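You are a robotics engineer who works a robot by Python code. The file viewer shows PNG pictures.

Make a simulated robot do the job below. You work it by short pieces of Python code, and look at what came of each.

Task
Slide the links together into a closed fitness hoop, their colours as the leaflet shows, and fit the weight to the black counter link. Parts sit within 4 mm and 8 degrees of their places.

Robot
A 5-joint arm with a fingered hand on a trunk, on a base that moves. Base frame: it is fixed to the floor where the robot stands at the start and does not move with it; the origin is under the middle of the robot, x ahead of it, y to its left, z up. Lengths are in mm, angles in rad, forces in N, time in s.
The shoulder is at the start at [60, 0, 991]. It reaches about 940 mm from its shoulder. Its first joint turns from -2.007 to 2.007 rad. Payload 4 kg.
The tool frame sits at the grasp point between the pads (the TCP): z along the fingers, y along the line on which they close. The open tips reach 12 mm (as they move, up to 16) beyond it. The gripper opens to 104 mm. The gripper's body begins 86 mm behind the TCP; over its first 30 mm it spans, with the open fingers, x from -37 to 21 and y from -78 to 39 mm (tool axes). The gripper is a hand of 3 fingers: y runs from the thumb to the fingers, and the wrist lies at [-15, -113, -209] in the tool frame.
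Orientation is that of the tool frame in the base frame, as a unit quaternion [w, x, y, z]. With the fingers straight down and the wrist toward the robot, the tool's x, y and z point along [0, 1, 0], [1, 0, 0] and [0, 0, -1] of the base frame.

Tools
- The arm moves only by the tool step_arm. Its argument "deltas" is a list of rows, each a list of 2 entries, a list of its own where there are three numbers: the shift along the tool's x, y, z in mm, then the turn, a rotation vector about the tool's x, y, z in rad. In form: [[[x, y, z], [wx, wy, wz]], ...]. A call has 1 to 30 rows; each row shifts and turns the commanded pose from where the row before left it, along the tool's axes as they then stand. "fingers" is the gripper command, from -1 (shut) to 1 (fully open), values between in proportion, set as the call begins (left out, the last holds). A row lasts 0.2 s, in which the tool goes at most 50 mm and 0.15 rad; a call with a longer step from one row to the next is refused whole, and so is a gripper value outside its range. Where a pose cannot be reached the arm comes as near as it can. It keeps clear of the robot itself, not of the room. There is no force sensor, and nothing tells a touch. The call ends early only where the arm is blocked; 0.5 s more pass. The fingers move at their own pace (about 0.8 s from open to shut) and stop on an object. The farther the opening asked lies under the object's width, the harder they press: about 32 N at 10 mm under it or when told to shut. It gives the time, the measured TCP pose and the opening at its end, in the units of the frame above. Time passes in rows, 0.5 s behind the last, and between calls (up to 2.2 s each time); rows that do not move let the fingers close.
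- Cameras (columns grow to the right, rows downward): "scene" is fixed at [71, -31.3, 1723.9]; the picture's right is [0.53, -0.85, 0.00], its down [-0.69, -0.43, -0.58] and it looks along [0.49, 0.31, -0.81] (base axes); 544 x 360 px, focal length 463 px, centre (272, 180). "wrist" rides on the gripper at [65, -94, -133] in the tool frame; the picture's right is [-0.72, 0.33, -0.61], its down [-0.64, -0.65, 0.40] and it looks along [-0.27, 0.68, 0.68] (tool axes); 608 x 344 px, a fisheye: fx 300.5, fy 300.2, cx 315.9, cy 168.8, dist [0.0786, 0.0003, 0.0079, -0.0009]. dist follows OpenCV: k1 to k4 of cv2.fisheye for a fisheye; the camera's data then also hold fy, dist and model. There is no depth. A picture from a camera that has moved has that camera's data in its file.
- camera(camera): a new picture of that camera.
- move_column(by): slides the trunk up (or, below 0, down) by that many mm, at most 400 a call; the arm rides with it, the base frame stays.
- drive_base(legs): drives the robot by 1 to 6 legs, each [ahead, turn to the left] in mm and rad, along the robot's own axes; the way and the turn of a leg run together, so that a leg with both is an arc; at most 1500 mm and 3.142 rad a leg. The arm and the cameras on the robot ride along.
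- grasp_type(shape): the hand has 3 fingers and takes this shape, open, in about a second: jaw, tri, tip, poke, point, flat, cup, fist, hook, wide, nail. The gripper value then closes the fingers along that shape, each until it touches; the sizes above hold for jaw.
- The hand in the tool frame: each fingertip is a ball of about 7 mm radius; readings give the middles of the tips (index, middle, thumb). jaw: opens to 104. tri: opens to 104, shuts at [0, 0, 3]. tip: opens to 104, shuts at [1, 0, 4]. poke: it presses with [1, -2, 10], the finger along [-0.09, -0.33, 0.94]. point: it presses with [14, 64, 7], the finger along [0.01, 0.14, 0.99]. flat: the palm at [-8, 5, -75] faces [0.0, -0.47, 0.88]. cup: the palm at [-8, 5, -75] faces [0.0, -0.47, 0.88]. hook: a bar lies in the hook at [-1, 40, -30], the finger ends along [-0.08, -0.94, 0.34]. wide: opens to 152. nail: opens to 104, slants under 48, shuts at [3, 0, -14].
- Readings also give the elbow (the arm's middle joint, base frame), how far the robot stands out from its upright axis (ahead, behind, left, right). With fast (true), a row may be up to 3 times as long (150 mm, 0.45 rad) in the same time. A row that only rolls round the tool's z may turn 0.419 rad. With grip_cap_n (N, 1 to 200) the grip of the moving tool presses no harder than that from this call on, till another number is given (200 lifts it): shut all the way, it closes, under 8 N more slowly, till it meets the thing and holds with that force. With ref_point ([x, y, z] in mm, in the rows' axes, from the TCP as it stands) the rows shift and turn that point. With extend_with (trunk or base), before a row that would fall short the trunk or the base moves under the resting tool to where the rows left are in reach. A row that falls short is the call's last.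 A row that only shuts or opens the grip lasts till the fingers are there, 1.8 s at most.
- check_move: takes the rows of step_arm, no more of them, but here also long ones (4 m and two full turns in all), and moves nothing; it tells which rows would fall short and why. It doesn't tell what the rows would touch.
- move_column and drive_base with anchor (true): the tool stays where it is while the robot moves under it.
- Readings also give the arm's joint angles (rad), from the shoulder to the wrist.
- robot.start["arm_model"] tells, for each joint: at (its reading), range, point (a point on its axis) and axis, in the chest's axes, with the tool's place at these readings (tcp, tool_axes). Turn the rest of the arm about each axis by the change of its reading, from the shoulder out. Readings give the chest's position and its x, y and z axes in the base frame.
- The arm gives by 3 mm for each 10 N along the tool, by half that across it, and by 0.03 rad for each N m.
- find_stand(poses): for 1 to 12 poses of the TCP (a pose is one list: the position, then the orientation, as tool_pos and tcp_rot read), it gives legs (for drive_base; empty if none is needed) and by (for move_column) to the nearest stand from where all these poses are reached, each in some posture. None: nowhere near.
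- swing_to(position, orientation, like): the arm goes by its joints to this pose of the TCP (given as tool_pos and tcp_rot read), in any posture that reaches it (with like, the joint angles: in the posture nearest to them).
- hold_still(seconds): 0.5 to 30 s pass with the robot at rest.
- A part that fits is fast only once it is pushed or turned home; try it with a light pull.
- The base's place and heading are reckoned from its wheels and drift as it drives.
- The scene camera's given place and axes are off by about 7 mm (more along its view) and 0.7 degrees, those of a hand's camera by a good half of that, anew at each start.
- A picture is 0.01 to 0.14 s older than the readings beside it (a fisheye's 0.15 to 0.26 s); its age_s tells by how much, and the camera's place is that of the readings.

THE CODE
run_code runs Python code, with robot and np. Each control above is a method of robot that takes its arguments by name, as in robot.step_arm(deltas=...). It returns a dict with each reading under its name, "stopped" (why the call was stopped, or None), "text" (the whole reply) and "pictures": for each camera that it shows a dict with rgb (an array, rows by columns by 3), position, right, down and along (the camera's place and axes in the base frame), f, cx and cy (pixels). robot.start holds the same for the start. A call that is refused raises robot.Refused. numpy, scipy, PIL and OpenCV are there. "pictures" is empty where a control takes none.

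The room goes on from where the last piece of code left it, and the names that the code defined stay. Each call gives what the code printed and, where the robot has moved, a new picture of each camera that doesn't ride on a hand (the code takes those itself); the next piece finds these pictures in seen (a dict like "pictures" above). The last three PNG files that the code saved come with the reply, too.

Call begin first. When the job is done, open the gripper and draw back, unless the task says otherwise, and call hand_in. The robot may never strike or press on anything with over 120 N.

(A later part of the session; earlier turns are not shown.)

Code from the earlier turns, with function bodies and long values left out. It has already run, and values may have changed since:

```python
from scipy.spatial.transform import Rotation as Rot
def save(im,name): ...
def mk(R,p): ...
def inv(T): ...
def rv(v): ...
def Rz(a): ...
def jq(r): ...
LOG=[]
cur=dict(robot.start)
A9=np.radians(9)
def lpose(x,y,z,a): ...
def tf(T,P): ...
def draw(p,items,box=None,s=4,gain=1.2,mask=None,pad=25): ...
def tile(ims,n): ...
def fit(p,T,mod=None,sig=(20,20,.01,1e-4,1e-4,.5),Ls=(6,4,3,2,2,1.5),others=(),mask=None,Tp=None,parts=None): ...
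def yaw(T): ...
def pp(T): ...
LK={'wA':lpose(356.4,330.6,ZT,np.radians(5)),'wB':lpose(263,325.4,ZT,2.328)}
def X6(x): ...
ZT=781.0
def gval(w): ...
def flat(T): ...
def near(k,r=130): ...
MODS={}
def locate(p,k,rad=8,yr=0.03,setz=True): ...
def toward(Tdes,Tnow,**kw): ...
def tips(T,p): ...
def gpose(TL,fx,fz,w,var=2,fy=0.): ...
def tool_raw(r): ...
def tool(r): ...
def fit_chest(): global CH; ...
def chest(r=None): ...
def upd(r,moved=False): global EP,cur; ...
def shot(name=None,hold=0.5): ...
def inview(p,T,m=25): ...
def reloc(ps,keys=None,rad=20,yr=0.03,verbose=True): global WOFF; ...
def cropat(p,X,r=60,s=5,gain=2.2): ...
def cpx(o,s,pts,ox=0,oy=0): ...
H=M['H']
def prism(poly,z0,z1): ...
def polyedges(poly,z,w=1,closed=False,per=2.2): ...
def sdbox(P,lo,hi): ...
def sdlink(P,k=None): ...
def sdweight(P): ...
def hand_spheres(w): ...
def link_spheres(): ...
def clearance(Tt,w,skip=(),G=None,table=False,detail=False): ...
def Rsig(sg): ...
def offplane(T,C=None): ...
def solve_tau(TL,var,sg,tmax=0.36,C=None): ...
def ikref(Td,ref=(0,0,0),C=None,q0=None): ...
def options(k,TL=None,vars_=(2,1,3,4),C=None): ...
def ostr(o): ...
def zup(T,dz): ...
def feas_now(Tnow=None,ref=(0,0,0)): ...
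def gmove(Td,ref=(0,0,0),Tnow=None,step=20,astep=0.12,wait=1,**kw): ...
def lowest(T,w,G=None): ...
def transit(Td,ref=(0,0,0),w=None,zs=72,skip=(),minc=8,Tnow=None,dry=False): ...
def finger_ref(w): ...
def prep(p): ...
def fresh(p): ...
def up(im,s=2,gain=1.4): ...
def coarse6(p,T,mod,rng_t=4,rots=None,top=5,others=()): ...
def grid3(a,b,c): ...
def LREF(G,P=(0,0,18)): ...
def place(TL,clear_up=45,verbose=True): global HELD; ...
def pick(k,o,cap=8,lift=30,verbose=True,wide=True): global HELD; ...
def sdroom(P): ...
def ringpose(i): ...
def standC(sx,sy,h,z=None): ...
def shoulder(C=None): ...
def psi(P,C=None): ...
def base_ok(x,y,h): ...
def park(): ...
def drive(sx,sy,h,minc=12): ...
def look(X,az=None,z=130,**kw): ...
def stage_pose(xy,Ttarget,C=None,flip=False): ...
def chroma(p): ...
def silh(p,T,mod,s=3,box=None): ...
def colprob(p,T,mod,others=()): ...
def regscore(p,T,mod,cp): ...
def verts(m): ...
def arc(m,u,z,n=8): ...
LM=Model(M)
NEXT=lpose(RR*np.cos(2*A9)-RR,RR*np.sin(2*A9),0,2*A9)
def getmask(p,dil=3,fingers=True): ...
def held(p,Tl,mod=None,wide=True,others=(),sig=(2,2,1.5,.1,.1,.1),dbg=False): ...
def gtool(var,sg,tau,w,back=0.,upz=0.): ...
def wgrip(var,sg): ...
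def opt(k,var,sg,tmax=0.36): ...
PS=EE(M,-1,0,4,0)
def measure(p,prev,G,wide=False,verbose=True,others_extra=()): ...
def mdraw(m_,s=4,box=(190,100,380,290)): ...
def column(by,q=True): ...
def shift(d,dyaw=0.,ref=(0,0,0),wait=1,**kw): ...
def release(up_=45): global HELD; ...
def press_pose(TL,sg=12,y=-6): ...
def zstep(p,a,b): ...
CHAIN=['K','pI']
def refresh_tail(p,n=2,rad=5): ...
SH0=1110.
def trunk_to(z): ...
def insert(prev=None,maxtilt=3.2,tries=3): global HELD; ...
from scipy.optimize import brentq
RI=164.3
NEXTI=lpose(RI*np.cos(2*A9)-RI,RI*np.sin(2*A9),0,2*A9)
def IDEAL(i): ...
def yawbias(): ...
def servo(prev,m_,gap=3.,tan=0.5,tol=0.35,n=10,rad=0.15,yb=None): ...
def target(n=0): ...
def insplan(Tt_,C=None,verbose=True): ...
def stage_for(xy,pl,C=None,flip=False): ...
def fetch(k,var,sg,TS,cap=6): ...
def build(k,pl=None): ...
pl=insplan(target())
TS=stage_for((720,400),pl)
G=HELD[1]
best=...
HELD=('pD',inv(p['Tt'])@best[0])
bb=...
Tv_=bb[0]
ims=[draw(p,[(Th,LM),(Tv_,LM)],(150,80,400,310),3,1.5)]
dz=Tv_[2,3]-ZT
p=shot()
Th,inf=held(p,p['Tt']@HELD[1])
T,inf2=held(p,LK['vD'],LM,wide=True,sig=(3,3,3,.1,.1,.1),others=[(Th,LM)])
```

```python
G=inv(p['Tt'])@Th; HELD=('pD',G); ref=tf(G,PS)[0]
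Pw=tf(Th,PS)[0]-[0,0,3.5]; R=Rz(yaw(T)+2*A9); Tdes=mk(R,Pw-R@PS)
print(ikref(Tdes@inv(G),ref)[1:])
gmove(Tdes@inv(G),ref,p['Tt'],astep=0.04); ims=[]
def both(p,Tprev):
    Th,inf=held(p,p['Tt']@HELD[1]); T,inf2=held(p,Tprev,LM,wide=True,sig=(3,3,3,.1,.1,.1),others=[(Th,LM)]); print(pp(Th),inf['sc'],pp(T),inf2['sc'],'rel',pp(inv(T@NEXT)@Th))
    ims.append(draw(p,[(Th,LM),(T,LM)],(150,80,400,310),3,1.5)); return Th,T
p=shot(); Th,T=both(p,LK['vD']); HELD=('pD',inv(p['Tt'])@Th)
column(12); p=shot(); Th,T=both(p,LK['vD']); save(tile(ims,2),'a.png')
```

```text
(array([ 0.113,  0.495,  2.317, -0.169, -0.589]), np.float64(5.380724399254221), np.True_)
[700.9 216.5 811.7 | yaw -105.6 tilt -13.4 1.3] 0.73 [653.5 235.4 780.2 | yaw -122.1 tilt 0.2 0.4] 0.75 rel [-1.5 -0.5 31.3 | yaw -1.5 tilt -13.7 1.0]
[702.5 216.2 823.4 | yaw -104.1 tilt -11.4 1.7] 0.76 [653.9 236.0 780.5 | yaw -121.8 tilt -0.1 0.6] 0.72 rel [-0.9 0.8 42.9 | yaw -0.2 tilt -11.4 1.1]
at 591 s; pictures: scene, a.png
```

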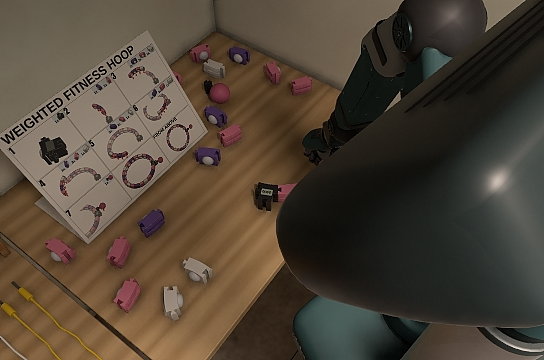

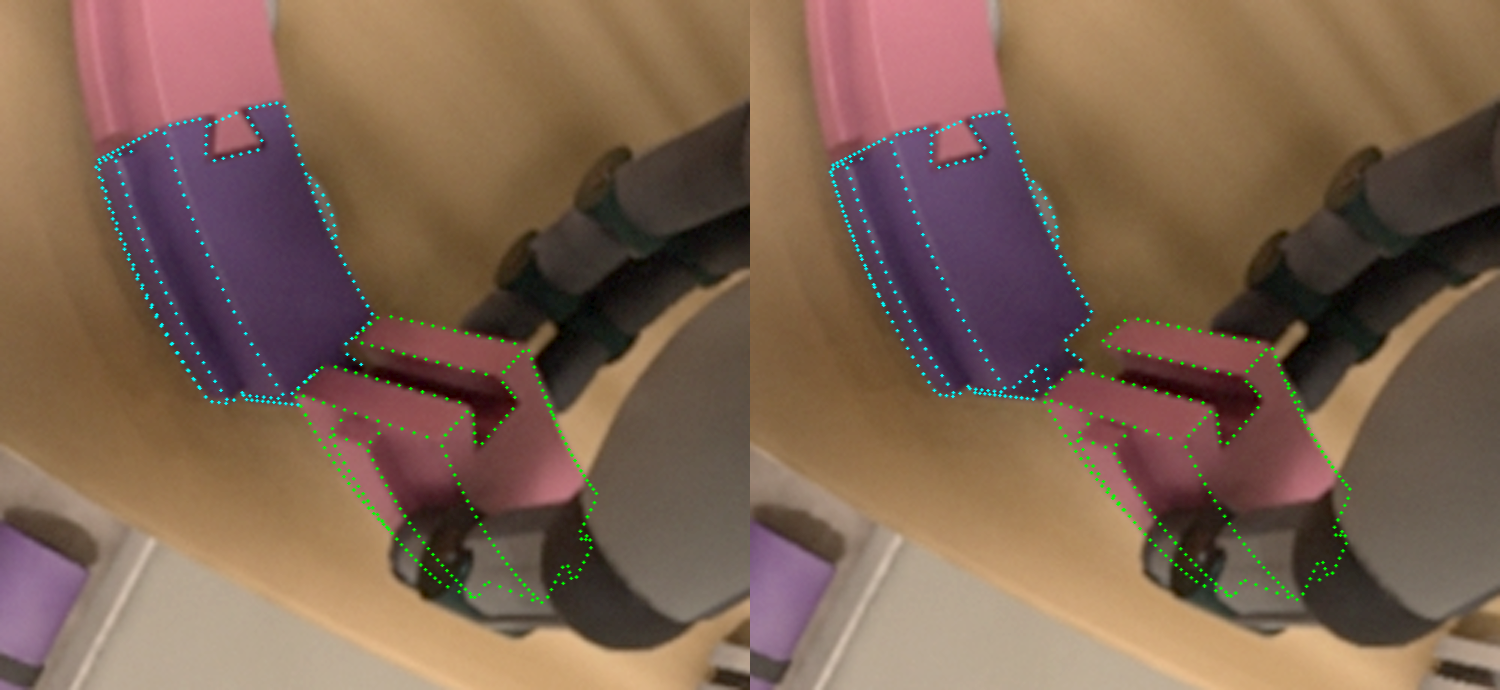

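```python
HELD=('pD',inv(p['Tt'])@Th); LK['vD']=flat(T); trunk_to(SH0)
pl=insplan(target()); TS=stage_for((715,375),pl); place(TS)
p=look(LK['pI'][:2,3],z=100); 
for k in CHAIN: T,inf=locate(p,k,rad=8,yr=0.06); LK[k]=flat(T)
refresh_tail(p)
p=pick('pD',opt('pD',2,27),cap=14); G=HELD[1]
Tt_=zup(LK['vD']@NEXT,H+16); ref=tf(G,PS)[0]; print(ikref(Tt_@inv(G),ref)[1:]); transit(Tt_@inv(G),ref,skip=('vD',))
p=shot(); m_=measure(p,'vD',G); G0=m_['G']; Tp0=m_['Tp']
rng=np.random.default_rng(3); cmd=np.zeros(3); DATA=[]
def toolrel(p):
    parts=[(inv(LK['vD'])@LK[k],MODS.get(k,LM)) for k in CHAIN]
    Tf,inf=fit(p,LK['vD'],parts=parts,sig=(20,20,.6,.003,.003,.5),Ls=(4,3,2,1.5,1.5),mask=p['mask'],others=[(p['Tt']@G0,LM)])
    return tf(LK['vD']@inv(Tf)@p['Tt'],ref)[0]
P0=toolrel(p)
for i in range(22):
    d=np.r_[rng.normal(size=2)*0.7-0.3*cmd[:2],0] if i>1 else np.zeros(3); cmd+=d
    shift(d,0,ref); p=shot(); P=toolrel(p)-P0; Th,ih=held(p,p['Tt']@G0,wide=False,sig=(1.5,1.5,.8,.03,.03,.03),others=[(LK['vD'],LM)]); S=inv(G0)@inv(p['Tt'])@Th
    DATA.append((cmd.copy(),P,jq(cur))); print(d[:2].round(2),'cmd',cmd[:2].round(2),'got',P[:2].round(2),'err',(P-cmd)[:2].round(2),jq(cur),'w',cur['grip_width'],'slot',(tf(S,PS)[0]-PS).round(1),'%.1f'%np.degrees(yaw(S)))
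```

```text
plan sg 25 tau -7.7 off 0.0 e 0.0 True True [ 0.11  0.65  2.13  0.08 -0.5 ]
pD [714.5 372.2 779.4 | yaw -89.4 tilt -0.0 -0.1] sc 0.65 inl 0.82 n 227
 placed, tilt at set-down 8.4, off [-0.5 -2.8] -0.3
K [589.1 313.6 780.6 | yaw -158.2 tilt 0.0 0.0] sc 0.74 inl 0.73 n 283
pI [615.0 269.5 781.3 | yaw -140.3 tilt -0.0 -0.0] sc 0.84 inl 0.97 n 147
vD [653.5 235.5 780.5 | yaw -122.4 tilt -0.0 0.0] sc 0.82 inl 0.85 n 182
 joint pI-vD [0.1 -0.5 0.0 | yaw -0.2 tilt 0.0 0.0] z -0.4 | vs ideal [0.4 -0.5 0.0 | yaw -0.3 tilt 0.0 0.0]
pD [712.9 371.0 782.1 | yaw -89.0 tilt -0.0 -0.0] sc 0.74 inl 0.8 n 210
pD [712.5 371.2 783.2 | yaw -89.1 tilt 0.0 0.0] sc 0.78 inl 0.74 n 158
pD [712.6 371.1 782.4 | yaw -89.2 tilt 0.0 0.0] sc 0.75 inl 0.71 n 151
 pre [[-32.4, -8.9, 9.8], [-34.2, 8.3, 10.9], [24.6, -2.4, 40.4]] 49.9
 held [713.4 369.1 811.9 | yaw -91.0 tilt -0.8 -4.5] 0.72 [[-25.7, -9.9, 14.5], [-26.7, 7.8, 17.0], [17.5, -2.7, 36.0]] 35.1 [[8.9, 22.9, 4.7], [-9.0, 23.4, 4.2], [0.0, -25.0, 2.4]]
(array([ 0.109,  0.495,  2.156,  0.211, -0.505]), np.float64(0.5923795152263325), np.True_)
  slot-tab: rad 1.40 tan -0.32 up 15.67 | tilt 0.1 -1.4 yaw -1.6 | prev [654.1 235.5 780.4 | yaw -121.6 tilt -0.1 0.1] 0.78 | held 0.72 0.97 | w 34.5
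[0. 0.] cmd [0. 0.] got [0.02 0.06] err [0.02 0.06] [ 0.11   0.496  2.157  0.211 -0.506] w 34.5 slot [-0.2  0.2 -0.2] -0.2
[0. 0.] cmd [0. 0.] got [-0.01  0.09] err [-0.01  0.09] [ 0.11   0.496  2.157  0.211 -0.506] w 34.5 slot [-0.2  0.1 -0.2] -0.1
[ 1.43 -1.79] cmd [ 1.43 -1.79] got [ 1.1  -1.92] err [-0.32 -0.13] [ 0.115  0.496  2.159  0.209 -0.511] w 34.5 slot [-0.1  0.2 -0.3] -0.0
[-0.14  0.14] cmd [ 1.29 -1.65] got [ 1.15 -1.88] err [-0.14 -0.23] [ 0.115  0.496  2.159  0.209 -0.51 ] w 34.5 slot [-0.1  0.1 -0.2] -0.1
[-0.7   0.34] cmd [ 0.59 -1.31] got [ 0.55 -0.95] err [-0.03  0.35] [ 0.112  0.496  2.157  0.209 -0.508] w 34.5 slot [-0.2  0.3 -0.3] -0.1
[-1.59  0.23] cmd [-1.   -1.08] got [-0.41 -1.41] err [ 0.59 -0.33] [ 0.112  0.492  2.161  0.209 -0.508] w 34.5 slot [-0.1  0.2 -0.2] -0.1
[-0.3   2.65] cmd [-1.31  1.57] got [-0.82  2.04] err [0.49 0.47] [ 0.106  0.497  2.154  0.213 -0.503] w 35.3 slot [-0.5  0.  -0.2] -0.9
[ 0.55 -0.72] cmd [-0.76  0.85] got [-0.43  1.14] err [0.33 0.29] [ 0.108  0.497  2.154  0.211 -0.504] w 35.3 slot [-0.6  0.1 -0.1] -1.0
[ 0.03 -0.72] cmd [-0.73  0.13] got [0.15 0.39] err [0.88 0.26] [ 0.11   0.497  2.155  0.211 -0.506] w 35.3 slot [-0.6  0.2 -0.1] -1.1
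[-0.52 -0.31] cmd [-1.25 -0.18] got [-0.78  0.  ] err [0.47 0.19] [ 0.108  0.494  2.159  0.211 -0.504] w 34.7 slot [0.1 0.5 0. ] 0.7
[ 0.71 -0.11] cmd [-0.54 -0.29] got [-0.09  0.52] err [0.44 0.81] [ 0.11   0.496  2.155  0.211 -0.504] w 34.7 slot [ 0.1  0.3 -0. ] 0.5
[ 0.83 -0.05] cmd [ 0.3  -0.35] got [ 0.35 -0.23] err [0.06 0.12] [ 0.112  0.496  2.155  0.211 -0.508] w 34.7 slot [-0.   0.4 -0. ] 0.4
[-0.07  1.19] cmd [0.22 0.84] got [0.99 0.83] err [ 0.76 -0.01] [ 0.11   0.497  2.152  0.213 -0.506] w 34.7 slot [-0.5  0.  -0.3] -1.1
[ 0.31 -0.61] cmd [0.54 0.23] got [0.97 0.78] err [0.43 0.54] [ 0.11   0.497  2.152  0.213 -0.506] w 34.6 slot [-0.   0.2  0. ] 0.1
[-0.29  0.31] cmd [0.25 0.54] got [1.   0.79] err [0.75 0.25] [ 0.11   0.497  2.152  0.213 -0.506] w 34.6 slot [ 0.   0.2 -0.1] 0.2
[ 1.28 -0.35] cmd [1.53 0.19] got [2.37 0.71] err [0.84 0.51] [ 0.113  0.499  2.149  0.215 -0.51 ] w 34.6 slot [ 0.1  0.2 -0. ] 0.2
[-0.63  0.64] cmd [0.9  0.84] got [1.85 1.77] err [0.95 0.93] [ 0.11   0.497  2.149  0.216 -0.506] w 34.6 slot [-0.   0.2 -0. ] 0.2
[-0.89 -0.45] cmd [0.01 0.38] got [0.83 1.21] err [0.82 0.82] [ 0.11   0.497  2.152  0.215 -0.506] w 33.2 slot [-0.3  0.2 -0.3] -0.2
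[0.62 0.29] cmd [0.62 0.67] got [0.8  1.18] err [0.18 0.5 ] [ 0.11   0.497  2.152  0.215 -0.506] w 33.2 slot [-0.1  0.1 -0.3] -0.3
[-0.12  0.27] cmd [0.5  0.94] got [1.69 1.87] err [1.18 0.93] [ 0.11   0.499  2.149  0.216 -0.506] w 33.2 slot [-0.2  0.1 -0.3] -0.1
[-2.13  0.43] cmd [-1.63  1.37] got [-0.66  1.69] err [0.97 0.32] [ 0.106  0.497  2.154  0.213 -0.503] w 33.2 slot [-0.2  0.2 -0.3] -0.3
[-0.18 -1.58] cmd [-1.81 -0.21] got [-1.59  1.18] err [0.22 1.39] [ 0.106  0.496  2.157  0.211 -0.503] w 33.2 slot [-0.2  0.  -0.2] -0.2
at 638 s; pictures: scene, pick.png
```

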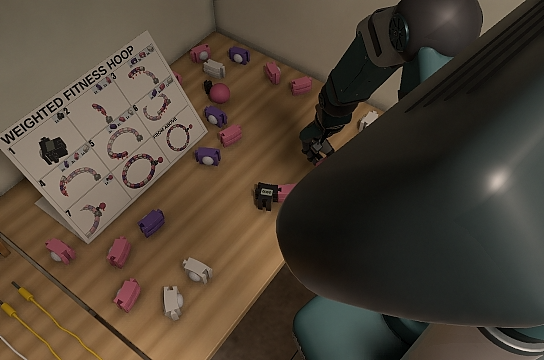

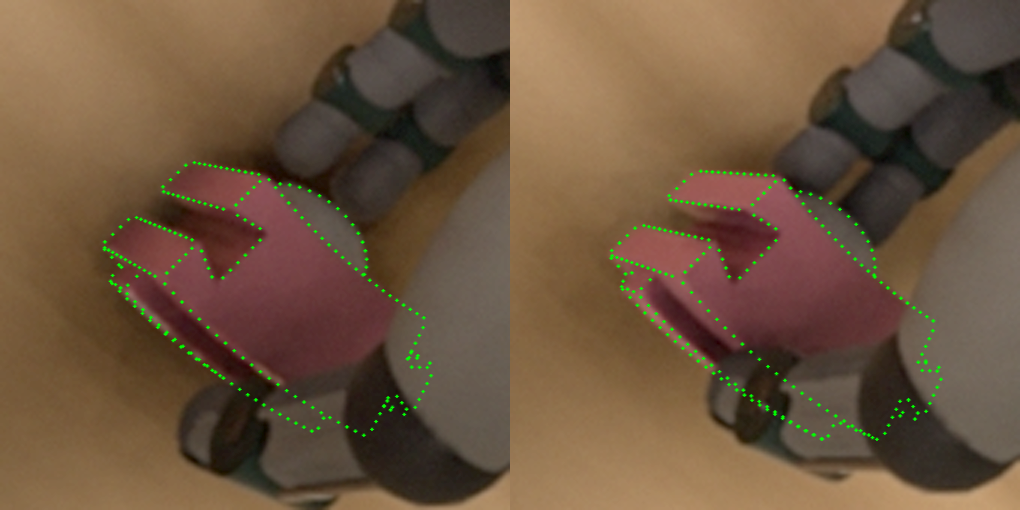

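```python
class Retry(Exception): pass
def servo(prev,m_,gap=3.,tan=0.8,rad=-0.3,n=12,yb=None):
    yb=yawbias() if yb is None else yb
    for it in range(n):
        e=np.array([rad,tan,gap])-m_['d']; ey=yb-m_['r'][2]
        if abs(e[0])<0.48 and abs(e[1])<0.55 and -2<e[2]<1.2 and abs(ey)<(1.0 if it<5 else 1.6): return m_
        g=1.0 if np.linalg.norm(e[:2])>1.3 else 0.8
        if -1.5<e[2]<0.7: e[2]=0
        shift(m_['Rj']@(e*[g,g,1]),np.radians(ey)*0.85 if abs(ey)>0.8 else 0,tf(m_['G'],PS)[0])
        p=shot(); m_=measure(p,prev,m_['G']); LK[prev]=flat(m_['Tp'])
    raise Exception('servo not converged')
def slipof(a,b):
    S=inv(a['G'])@b['G']; return np.linalg.norm(tf(S,PS)[0]-PS),np.degrees(np.linalg.norm(Rot.from_matrix(S[:3,:3]).as_rotvec()[:2]))
def insert(prev=None,maxtilt=2.6):
    global HELD,MM
    prev=prev or CHAIN[-1]; k,G=HELD; ims=[]
    def note(m_): ims.append(mdraw(m_,3)); save(tile(ims,3),'ins.png')
    Tt_=zup(LK[prev]@NEXT,H+9); ref=tf(G,PS)[0]; F,q,e,ok=ikref(Tt_@inv(G),ref); c=clearance(zup(F,-H-9),cur['grip_width']+18,(k,prev),detail=True); print(' insert tilt %.1f'%e,ok,'q',q.round(2),'clear %.0f %s'%c)
    if not ok or c[0]<0: raise Exception('pose not good')
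    if e>maxtilt: raise Retry('tilt')
    transit(Tt_@inv(G),ref,skip=(prev,)); p=shot(); m_=measure(p,prev,G); LK[prev]=flat(m_['Tp']); G=m_['G']
    if m_['ip']['sc']<0.55 or m_['ih']['sc']<0.6: note(m_); raise Exception('poor fit')
    if np.hypot(*m_['r'][:2])>1.2:
        ref=tf(G,PS)[0]; gmove(zup(m_['Tn'],H+7)@inv(G),ref,p['Tt']); p=shot(); m_=measure(p,prev,G); HELD=(k,m_['G'])
    m3=servo(prev,m_); note(m3); HELD=(k,m3['G']); MM=m3
    if np.hypot(*m3['r'][:2])>maxtilt+0.7: column(10); raise Retry('tilt seen')
    m_=m3
    for to,lim in ((-2.5,1.2),(-7,1.6),(-19,2.5)):
        column(to-m_['d'][2]); p=shot(); m4=measure(p,prev,m_['G']); sl,rot=slipof(m3,m4); note(m4); print('   slip %.1f rot %.1f'%(sl,rot)); MM=m4
        if sl>lim or rot>lim+1.3 or m4['ih']['sc']<0.6 or m4['d'][2]>to+1.8: raise Exception('not entering at %.0f'%to)
        m_=m4
    column(-(H+m_['d'][2])-1.2); p=shot(); m6=measure(p,prev,m_['G']); note(m6); MM=m6
    if m6['d'][2]>-H+2.5 or m6['ih']['sc']<0.6: raise Exception('not home')
    finish(prev,m6,ims)
def finish(prev,m6,ims=[]):
    k=HELD[0]; LK[prev]=flat(m6['Tp']); LK[k]=LK[prev]@NEXT; release(12); CHAIN.append(k); trunk_to(SH0); p=shot(); refresh_tail(p)
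    save(tile(list(ims)+[draw(p,[(LK[j],MODS.get(j,LM)) for j in CHAIN[-2:]],(190,100,380,290),3,1.5)],3),'ins.png')
HELD=('pD',G0); shift([0,0,10]); insert()
```

```text
insert tilt 0.9 True q [ 0.11  0.5   2.17  0.17 -0.52] clear 43 pI
  slot-tab: rad -0.24 tan 0.22 up 8.91 | tilt 0.8 0.2 yaw -1.0 | prev [653.6 235.6 780.6 | yaw -121.8 tilt -0.0 0.1] 0.78 | held 0.72 0.98 | w 33.1
  slot-tab: rad -0.15 tan 1.17 up 2.06 | tilt 0.8 -0.0 yaw -0.5 | prev [653.5 235.8 780.6 | yaw -122.1 tilt -0.0 0.2] 0.78 | held 0.70 0.99 | w 33.1
  slot-tab: rad 0.09 tan 0.65 up -2.25 | tilt 0.2 -0.3 yaw -0.8 | prev [653.5 235.8 780.4 | yaw -121.8 tilt -0.0 0.1] 0.76 | held 0.72 0.99 | w 33.1
   slip 0.3 rot 0.7
  slot-tab: rad -0.01 tan 0.93 up -7.35 | tilt 0.8 -0.4 yaw -0.8 | prev [653.9 235.0 780.7 | yaw -121.8 tilt -0.0 0.2] 0.78 | held 0.74 0.99 | w 33.1
   slip 0.2 rot 0.4
  slot-tab: rad -0.64 tan 1.23 up -19.44 | tilt 1.2 0.1 yaw -0.8 | prev [653.7 235.4 781.0 | yaw -121.9 tilt -0.0 0.1] 0.78 | held 0.74 1.00 | w 33.1
   slip 0.4 rot 0.3
  slot-tab: rad -0.03 tan 0.87 up -37.99 | tilt 0.9 -1.2 yaw -1.9 | prev [654.7 235.9 781.1 | yaw -121.2 tilt -0.0 0.0] 0.75 | held 0.79 1.00 | w 33.7
 joint vD-pD [0.4 -0.5 0.0 | yaw -1.6 tilt 0.0 0.0] z 0.6 | vs ideal [0.3 -0.3 0.0 | yaw -1.1 tilt 0.0 0.0]
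at 651 s; pictures: scene, ins.png
```

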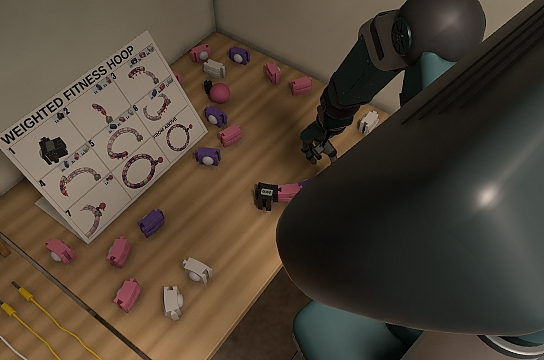

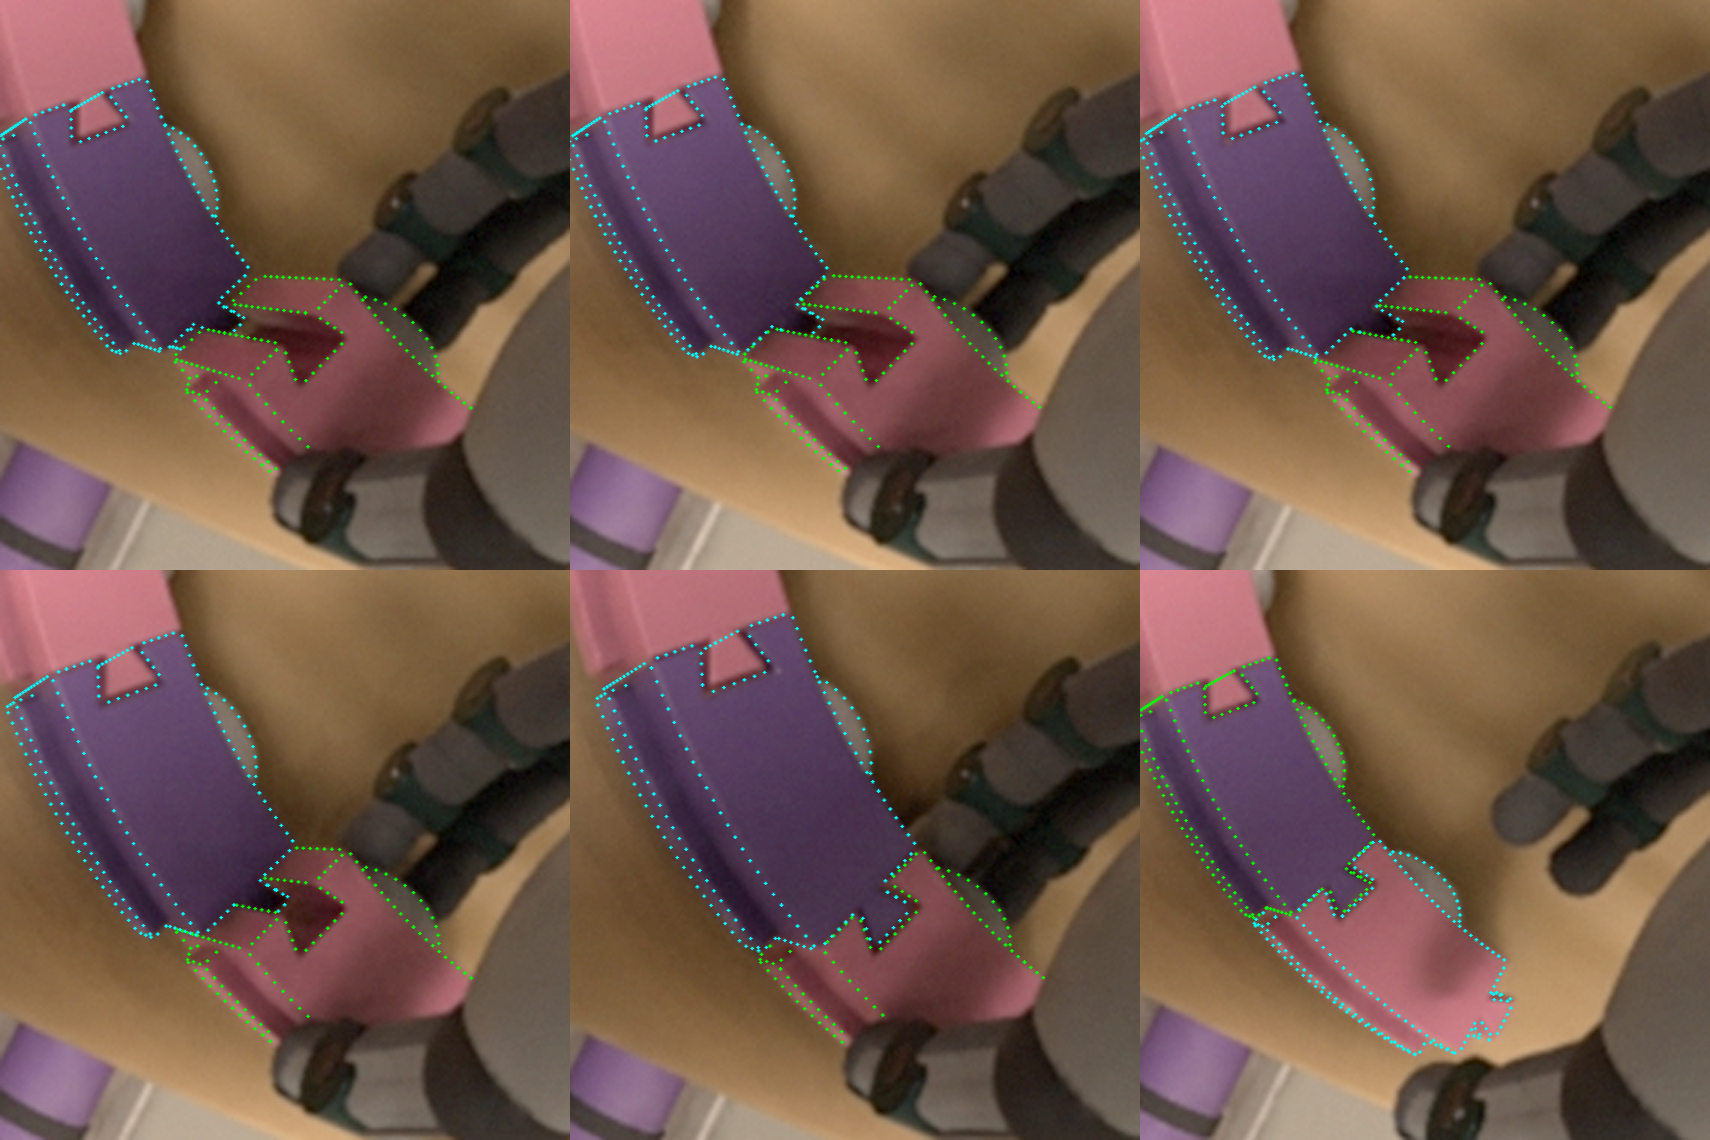

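```python
DSG=3.4; CAP=10
def insplan(Tt_,C=None,verbose=True):
    for sg in (26,27,28):
        tau,off=solve_tau(Tt_,2,np.radians(sg-DSG),0.25 if sg<28 else 0.40,C)
        if off==0: break
    F,q,e,ok=ikref(Tt_@gtool(2,np.radians(sg-DSG),tau,38),(0,0,0),C); ok2=ikref(zup(Tt_,80)@gtool(2,np.radians(sg-DSG),tau,38),(0,0,0),C)[3]
    if verbose: print('plan sg',sg,'tau %.1f off %.1f e %.1f'%(np.degrees(tau),np.degrees(off),e),ok,ok2,q.round(2),'clear %.0f %s'%clearance(F,52,CHAIN,detail=True))
    return dict(sg=sg,tau=tau,e=e,ok=bool(ok and ok2),q=q)
def build(k,pl=None):
    pl=pl or insplan(target())
    for t in range(3):
        o=opt(k,2,pl['sg'],0.45); print('build',k,'tau %.1f off %.1f'%(np.degrees(o['tau']),o['off'])); T0_=LK[k].copy(); flip=np.cos(yaw(T0_)-psi(T0_[:2,3]))>0
        pick(k,o,cap=CAP,verbose=False)
        try: return insert(maxtilt=2.2 if t==0 else 2.8)
        except Retry as ex:
            print('restage',ex); place(stage_for(T0_[:2,3],pl,flip=flip))
    raise Exception('gave up')
pl=insplan(target()); TS=stage_for((720,370),pl); print(pp(TS), clearance(TS@gtool(2,0.44,pl['tau'],50,4),50,detail=True))
fetch('wD',4,18,TS)
```

```text
plan sg 28 tau -13.9 off 0.0 e 0.0 True True [ 0.17  0.66  2.08  0.08 -0.86] clear 93 wD
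[720.0 370.0 781.0 | yaw -63.3 tilt 0.0 0.0] (np.float64(32.11495754833385), 'pE')
fetch wD tau 11.5 off 0.0
wD [926.6 203.8 781.2 | yaw -93.5 tilt -0.0 0.0] sc 0.84 inl 0.76 n 224
wD [926.7 204.0 781.7 | yaw -93.4 tilt -0.0 0.0] sc 0.78 inl 0.75 n 186
wD [927.0 204.3 782.0 | yaw -93.4 tilt -0.0 -0.0] sc 0.75 inl 0.76 n 174
 held [926.2 205.2 812.8 | yaw -89.7 tilt -1.3 -0.4] 0.69 [[-9.0, 38.4, 13.7], [8.5, 33.1, 11.0], [0.0, -32.5, 33.6]] 55.6 [[8.9, 37.3, 3.5], [-9.0, 33.0, 3.7], [-0.1, -36.3, 2.8]]
 set-down tilt 0.2 True (np.float64(71.43007528980282), 'K')
wD [719.4 370.3 781.2 | yaw -62.6 tilt 0.0 0.0] sc 0.76 inl 0.84 n 227
 placed, tilt at set-down 0.2, off [-0.6  0.3] 0.7
at 670 s; pictures: scene, pick.png
```

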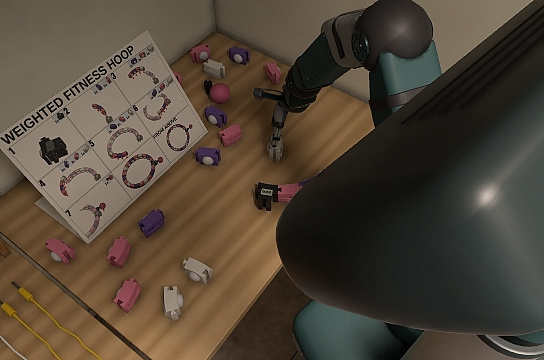

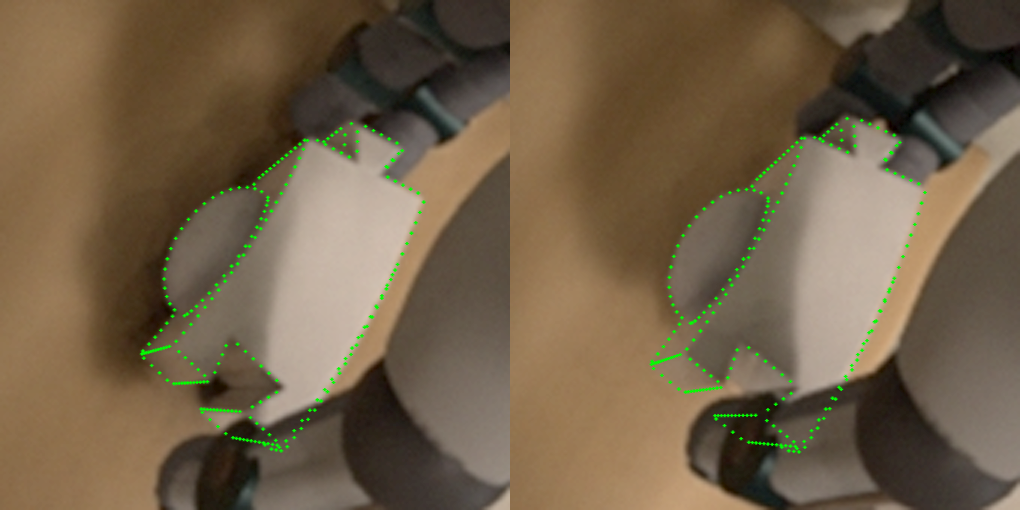

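```python
build('wD',pl)
```

```text
build wD tau -14.3 off 0.0
wD [719.1 370.0 782.3 | yaw -61.9 tilt -0.0 -0.0] sc 0.69 inl 0.89 n 220
wD [718.7 369.2 782.8 | yaw -61.9 tilt -0.0 -0.0] sc 0.72 inl 0.75 n 153
wD [718.4 370.1 782.8 | yaw -61.9 tilt 0.0 0.0] sc 0.71 inl 0.77 n 146
 held [719.2 369.0 811.3 | yaw -63.5 tilt -0.4 -0.8] 0.71 [[-27.1, -9.0, 12.8], [-27.8, 7.1, 16.6], [17.0, -6.1, 38.2]] 34.9 [[9.1, 24.3, 3.9], [-7.4, 24.8, 4.0], [0.9, -26.0, 2.9]]
 insert tilt 2.3 True q [ 0.17  0.54  2.08  0.23 -0.86] clear 45 vD
restage tilt
wD [720.0 369.5 782.1 | yaw -63.5 tilt -0.0 0.0] sc 0.66 inl 0.81 n 223
 placed, tilt at set-down 0.5, off [ 0.5 -0.9] -0.3
build wD tau -13.9 off 0.0
wD [719.6 370.0 782.3 | yaw -63.4 tilt -0.0 -0.0] sc 0.68 inl 0.87 n 223
wD [719.9 369.9 782.9 | yaw -63.5 tilt -0.0 -0.0] sc 0.73 inl 0.79 n 162
wD [719.3 369.8 782.4 | yaw -63.6 tilt -0.0 0.0] sc 0.69 inl 0.78 n 149
 held [721.6 367.8 811.8 | yaw -65.7 tilt -0.3 -3.1] 0.71 [[-27.1, -8.7, 13.4], [-27.2, 9.8, 18.2], [17.4, -5.1, 36.9]] 35.9 [[8.7, 24.4, 4.1], [-10.4, 24.1, 4.1], [0.4, -25.3, 2.6]]
 insert tilt 0.0 True q [ 0.17  0.53  2.1   0.18 -0.88] clear 45 vD
  slot-tab: rad 1.87 tan 1.09 up 10.52 | tilt 0.1 -1.2 yaw -1.2 | prev [701.5 215.9 781.0 | yaw -104.7 tilt 0.0 -0.0] 0.71 | held 0.69 0.69 | w 35.6
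  slot-tab: rad -1.39 tan -0.37 up 1.92 | tilt 0.3 -1.4 yaw -0.3 | prev [701.2 215.4 780.9 | yaw -104.6 tilt -0.0 -0.0] 0.72 | held 0.73 0.72 | w 35.6
  slot-tab: rad 0.34 tan 0.91 up 3.34 | tilt 0.3 -1.5 yaw -0.1 | prev [701.3 216.0 781.1 | yaw -104.7 tilt 0.0 -0.0] 0.71 | held 0.73 0.70 | w 35.6
  slot-tab: rad 0.46 tan 0.86 up 3.37 | tilt 0.2 -1.6 yaw -0.2 | prev [701.4 216.1 781.1 | yaw -104.6 tilt 0.0 -0.0] 0.72 | held 0.73 0.70 | w 35.6
  slot-tab: rad -1.33 tan 1.12 up 2.52 | tilt 0.3 -1.5 yaw -0.3 | prev [701.1 215.4 780.9 | yaw -104.7 tilt -0.0 -0.0] 0.71 | held 0.73 0.72 | w 35.6
  slot-tab: rad -1.22 tan 1.00 up 2.48 | tilt 0.1 -1.6 yaw -0.1 | prev [701.0 215.3 780.9 | yaw -104.6 tilt -0.0 -0.0] 0.71 | held 0.73 0.73 | w 35.6
  slot-tab: rad 0.12 tan 0.91 up 2.29 | tilt 0.2 -1.5 yaw -0.3 | prev [701.3 215.8 780.7 | yaw -104.6 tilt -0.0 -0.0] 0.71 | held 0.73 0.71 | w 35.6
  slot-tab: rad 0.09 tan 0.66 up -2.29 | tilt 0.2 -1.5 yaw -0.4 | prev [701.4 215.4 780.8 | yaw -104.5 tilt -0.0 -0.1] 0.73 | held 0.73 0.71 | w 35.6
   slip 0.0 rot 0.0
  slot-tab: rad 0.15 tan 0.96 up -7.06 | tilt 0.7 -1.6 yaw -0.6 | prev [701.8 216.2 781.0 | yaw -104.4 tilt 0.0 -0.1] 0.72 | held 0.73 0.70 | w 35.6
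   slip 0.4 rot 0.5
  slot-tab: rad 0.37 tan 0.92 up -18.78 | tilt 0.8 -1.7 yaw -0.7 | prev [701.3 216.3 781.2 | yaw -104.1 tilt 0.0 -0.1] 0.72 | held 0.72 0.69 | w 35.6
   slip 0.6 rot 0.7
  slot-tab: rad 0.59 tan 1.43 up -38.26 | tilt 1.6 -2.2 yaw -0.5 | prev [701.6 216.1 781.6 | yaw -103.9 tilt 0.1 -0.1] 0.73 | held 0.79 0.69 | w 35.3
 joint pD-wD [0.5 -0.4 0.0 | yaw 0.1 tilt 0.0 0.0] z 1.0 | vs ideal [0.5 -0.5 0.0 | yaw -0.1 tilt 0.0 0.0]
at 715 s; pictures: scene, pick.png, ins.png
```

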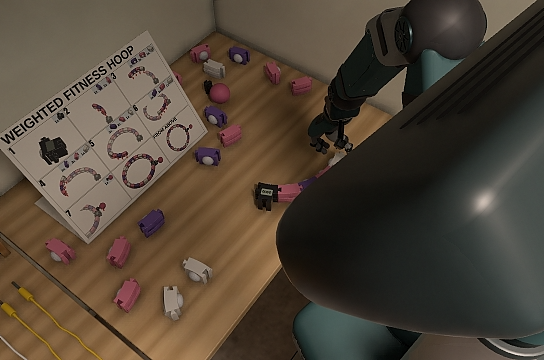

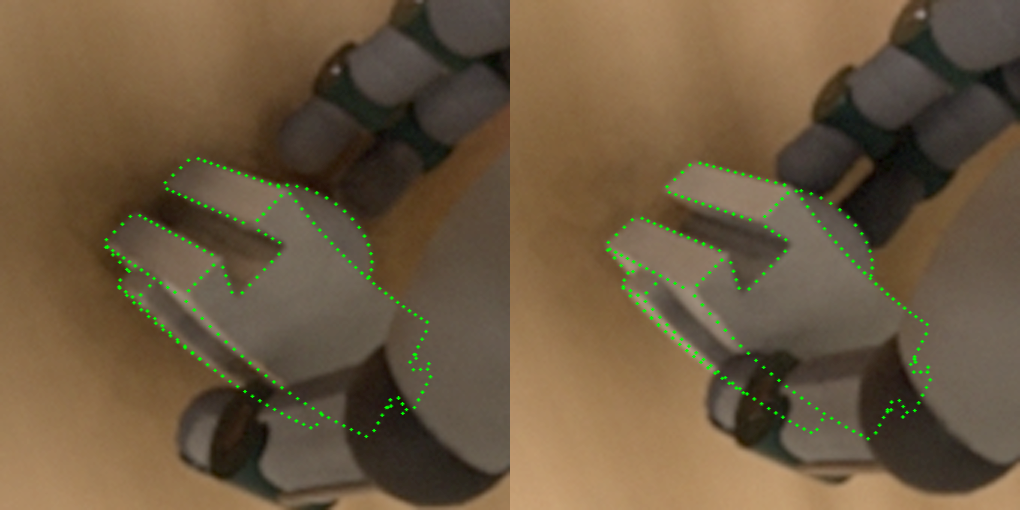

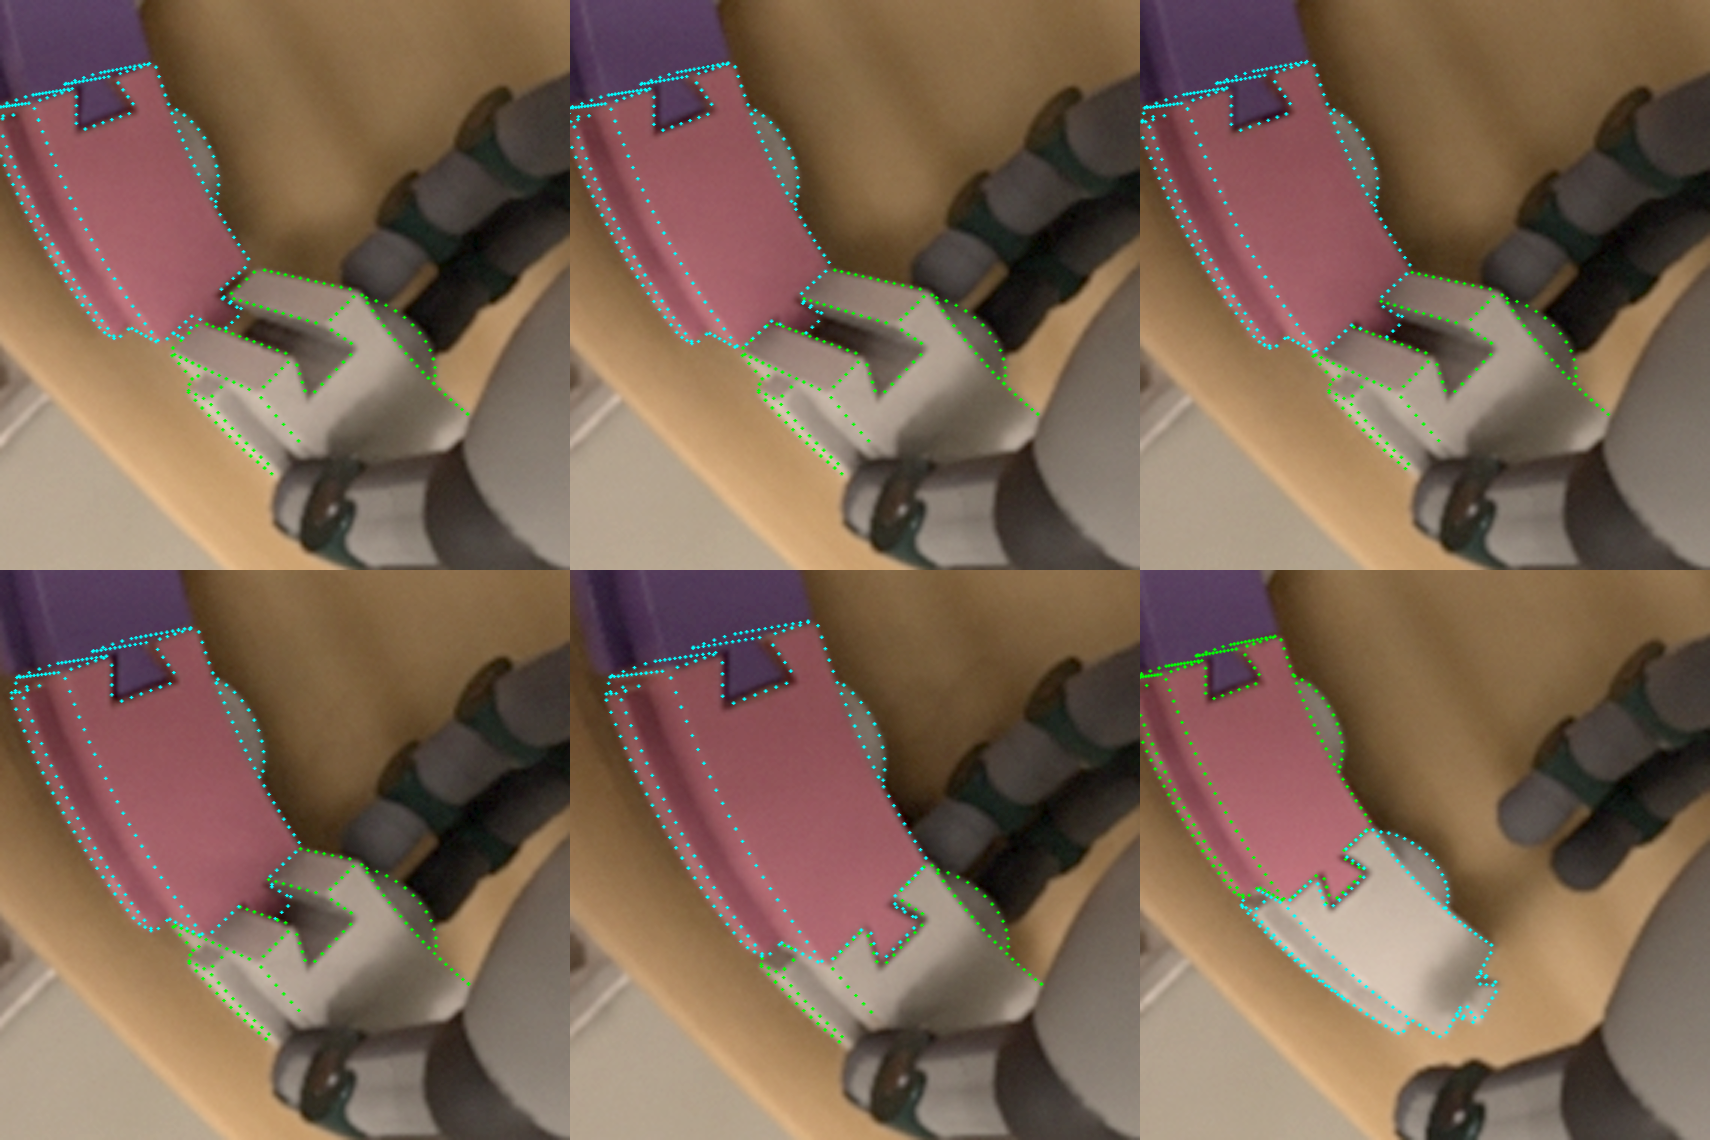

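```python
def servo(prev,m_,gap=3.,tan=0.8,rad=-0.1,n=14,yb=None):
    yb=yawbias() if yb is None else yb; stuck=False
    for it in range(n):
        e=np.array([rad,tan,gap])-m_['d']; ey=yb-m_['r'][2]
        if abs(e[0])<(0.48 if it<6 else .6) and abs(e[1])<0.55 and -2<e[2]<1.3 and abs(ey)<(1.0 if it<5 else 1.6): return m_
        g=0.95 if np.linalg.norm(e[:2])>1.5 else 0.35 if stuck else 0.7
        if -1.5<e[2]<0.8: e[2]=0
        d0=m_['d'].copy()
        shift(m_['Rj']@(e*[g,g,1]),np.radians(ey)*0.85 if abs(ey)>0.8 else 0,tf(m_['G'],PS)[0])
        p=shot(); m_=measure(p,prev,m_['G']); LK[prev]=flat(m_['Tp']); stuck=np.linalg.norm((m_['d']-d0)[:2])<0.3
    raise Exception('servo not converged')
B_C=standC(555,-170,35); print(base_ok(B_C[0,3],B_C[1,3],yaw(B_C)))
pl=insplan(target(),B_C); TS=stage_for((720,360),pl,B_C); print(pp(TS), clearance(TS@gtool(2,0.47,pl['tau'],50,4),50,detail=True))
fetch('pC',2,25,TS)
drive(555,-170,35)
p1=look([680,250]); p2=look([700,400]); reloc([p1,p2])
```

```text
28.163442448380806
plan sg 28 tau -15.7 off 0.0 e 0.0 True True [-0.45  0.67  2.06  0.06 -0.92] clear 195 pH
[720.0 360.0 781.0 | yaw -44.4 tilt 0.0 0.0] (np.float64(58.11918784572957), 'pE')
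fetch pC tau 1.4 off 0.0
pC [214.9 416.6 782.5 | yaw -77.1 tilt 0.0 -0.0] sc 0.76 inl 0.8 n 198
pC [214.9 417.4 781.7 | yaw -77.1 tilt 0.1 -0.0] sc 0.74 inl 0.65 n 156
pC [214.5 417.5 782.0 | yaw -77.1 tilt 0.1 -0.0] sc 0.76 inl 0.72 n 151
 held [214.3 415.4 812.3 | yaw -76.5 tilt -1.0 -5.1] 0.75 [[-26.5, -9.2, 14.6], [-28.1, 8.3, 14.4], [18.6, 0.1, 33.4]] 35.4 [[9.1, 22.7, 4.3], [-8.4, 24.5, 3.7], [-0.7, -26.0, 1.9]]
 set-down tilt 16.6 True (np.float64(50.99090880440056), 'pE')
pC [725.4 356.7 780.9 | yaw -45.4 tilt 0.0 -0.0] sc 0.76 inl 0.91 n 227
 placed, tilt at set-down 16.6, off [ 5.4 -3.3] -1.0
legs [[-90.0, 0.0], [0.0, -0.89], [173.23, 0.0], [0.0, 0.54]] room 28
shoulder [ 553. -166. 1106.] heading 36.1
   pC [-7.4  4.6 -0.2] 0.7 0.76
   pD [-5.2  4.7  0.5] 0.2 0.73
   vD [-5.8  4.6  0.8] 0.7 0.7
   pI [-6.4  3.8 -0.1] 0.5 0.75
   wD [-5.4  5.8  0.9] 0.5 0.75
   K [-7.   3.5 -1.1] 0.6 0.69
   pC [-7.3  5.1  0.7] 0.5 0.87
   pE [-9.1  5.3  0.2] 0.9 0.72
   vC [-10.1   5.8  -1. ] 0.5 0.79
   vD [-5.4  4.3 -0. ] 1.5 0.7
   vE [-9.6  9.9 -1.2] -0.0 0.7
   pI [-6.3  3.3 -0.7] 0.8 0.73
   K [-6.3  3.6  0.6] 0.8 0.76
reloc n=13 shift [ 7.1 -4.9] rot -0.70 res 0.5
at 751 s; pictures: scene, pick.png
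```

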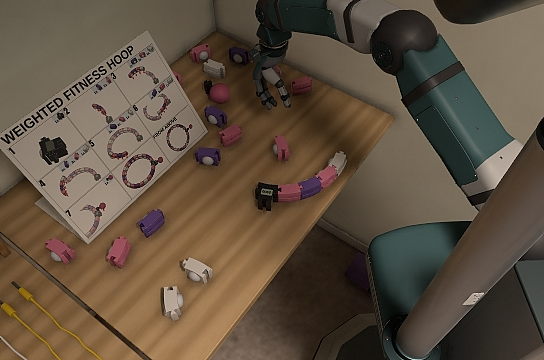

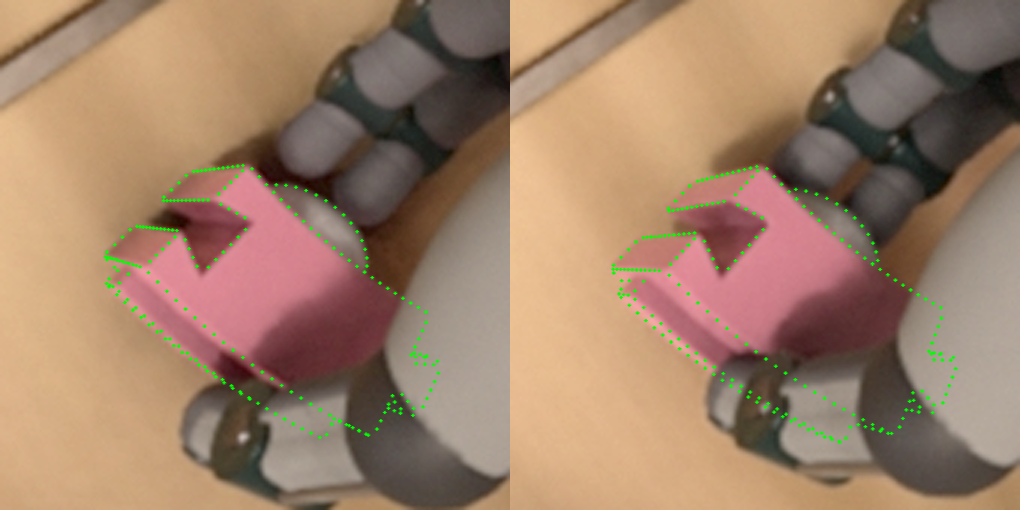

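```python
build('pC')
```

```text
plan sg 28 tau -15.9 off 0.0 e 0.0 True True [-0.44  0.67  2.06  0.06 -0.92] clear 54 pC
build pC tau -15.7 off 0.0
pC [725.6 356.1 781.3 | yaw -45.5 tilt 0.1 -0.1] sc 0.76 inl 0.89 n 218
pC [725.3 356.1 781.6 | yaw -45.8 tilt 0.1 -0.0] sc 0.76 inl 0.88 n 161
pC [724.6 355.4 781.3 | yaw -45.9 tilt 0.0 0.0] sc 0.73 inl 0.81 n 150
 held [726.0 355.0 810.6 | yaw -47.7 tilt -0.5 -4.3] 0.71 [[-27.4, -7.4, 12.9], [-27.3, 8.4, 17.3], [18.5, -4.8, 35.1]] 35.5 [[8.7, 25.3, 4.0], [-7.7, 25.1, 4.4], [0.7, -25.1, 3.3]]
 insert tilt 1.0 True q [-0.44  0.54  2.1   0.14 -0.94] clear 44 pD
  slot-tab: rad 0.53 tan -1.60 up 11.14 | tilt 0.5 -1.6 yaw -0.8 | prev [751.6 210.3 780.7 | yaw -86.3 tilt -0.1 -0.0] 0.74 | held 0.73 0.99 | w 35.6
  slot-tab: rad -0.27 tan 0.21 up 7.52 | tilt 0.7 -1.9 yaw -0.6 | prev [752.2 210.8 781.0 | yaw -86.3 tilt -0.0 -0.0] 0.73 | held 0.71 0.99 | w 34.6
  slot-tab: rad 0.62 tan 0.96 up 2.68 | tilt 0.8 -2.2 yaw 0.2 | prev [751.5 209.8 780.8 | yaw -86.4 tilt -0.1 -0.0] 0.73 | held 0.72 0.99 | w 34.6
  slot-tab: rad -0.24 tan 0.68 up 2.14 | tilt 0.8 -2.2 yaw 0.4 | prev [751.4 210.1 780.7 | yaw -86.4 tilt -0.1 -0.0] 0.73 | held 0.73 0.99 | w 34.1
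  slot-tab: rad -0.25 tan 0.92 up -1.91 | tilt 0.9 -2.3 yaw 0.7 | prev [752.1 209.6 780.9 | yaw -86.5 tilt -0.0 -0.0] 0.75 | held 0.73 0.99 | w 34.1
   slip 0.4 rot 0.2
  slot-tab: rad -0.34 tan 0.85 up -7.22 | tilt 1.2 -2.1 yaw 0.6 | prev [752.3 210.3 781.0 | yaw -86.3 tilt -0.0 -0.1] 0.76 | held 0.69 1.00 | w 34.1
   slip 0.5 rot 0.4
  slot-tab: rad -0.05 tan 0.75 up -18.71 | tilt 1.1 -2.3 yaw 0.3 | prev [752.1 210.0 781.3 | yaw -86.3 tilt -0.0 -0.1] 0.74 | held 0.69 0.96 | w 33.8
   slip 0.4 rot 0.3
  slot-tab: rad 0.40 tan 0.50 up -37.80 | tilt 0.8 -2.1 yaw -0.1 | prev [752.2 210.6 781.4 | yaw -85.7 tilt -0.0 -0.2] 0.74 | held 0.77 0.75 | w 33.8
 joint wD-pC [-0.3 -0.8 0.0 | yaw 0.4 tilt 0.0 0.0] z 0.3 | vs ideal [0.7 -1.9 0.0 | yaw 0.5 tilt 0.0 0.0]
at 778 s; pictures: scene, pick.png, ins.png
```

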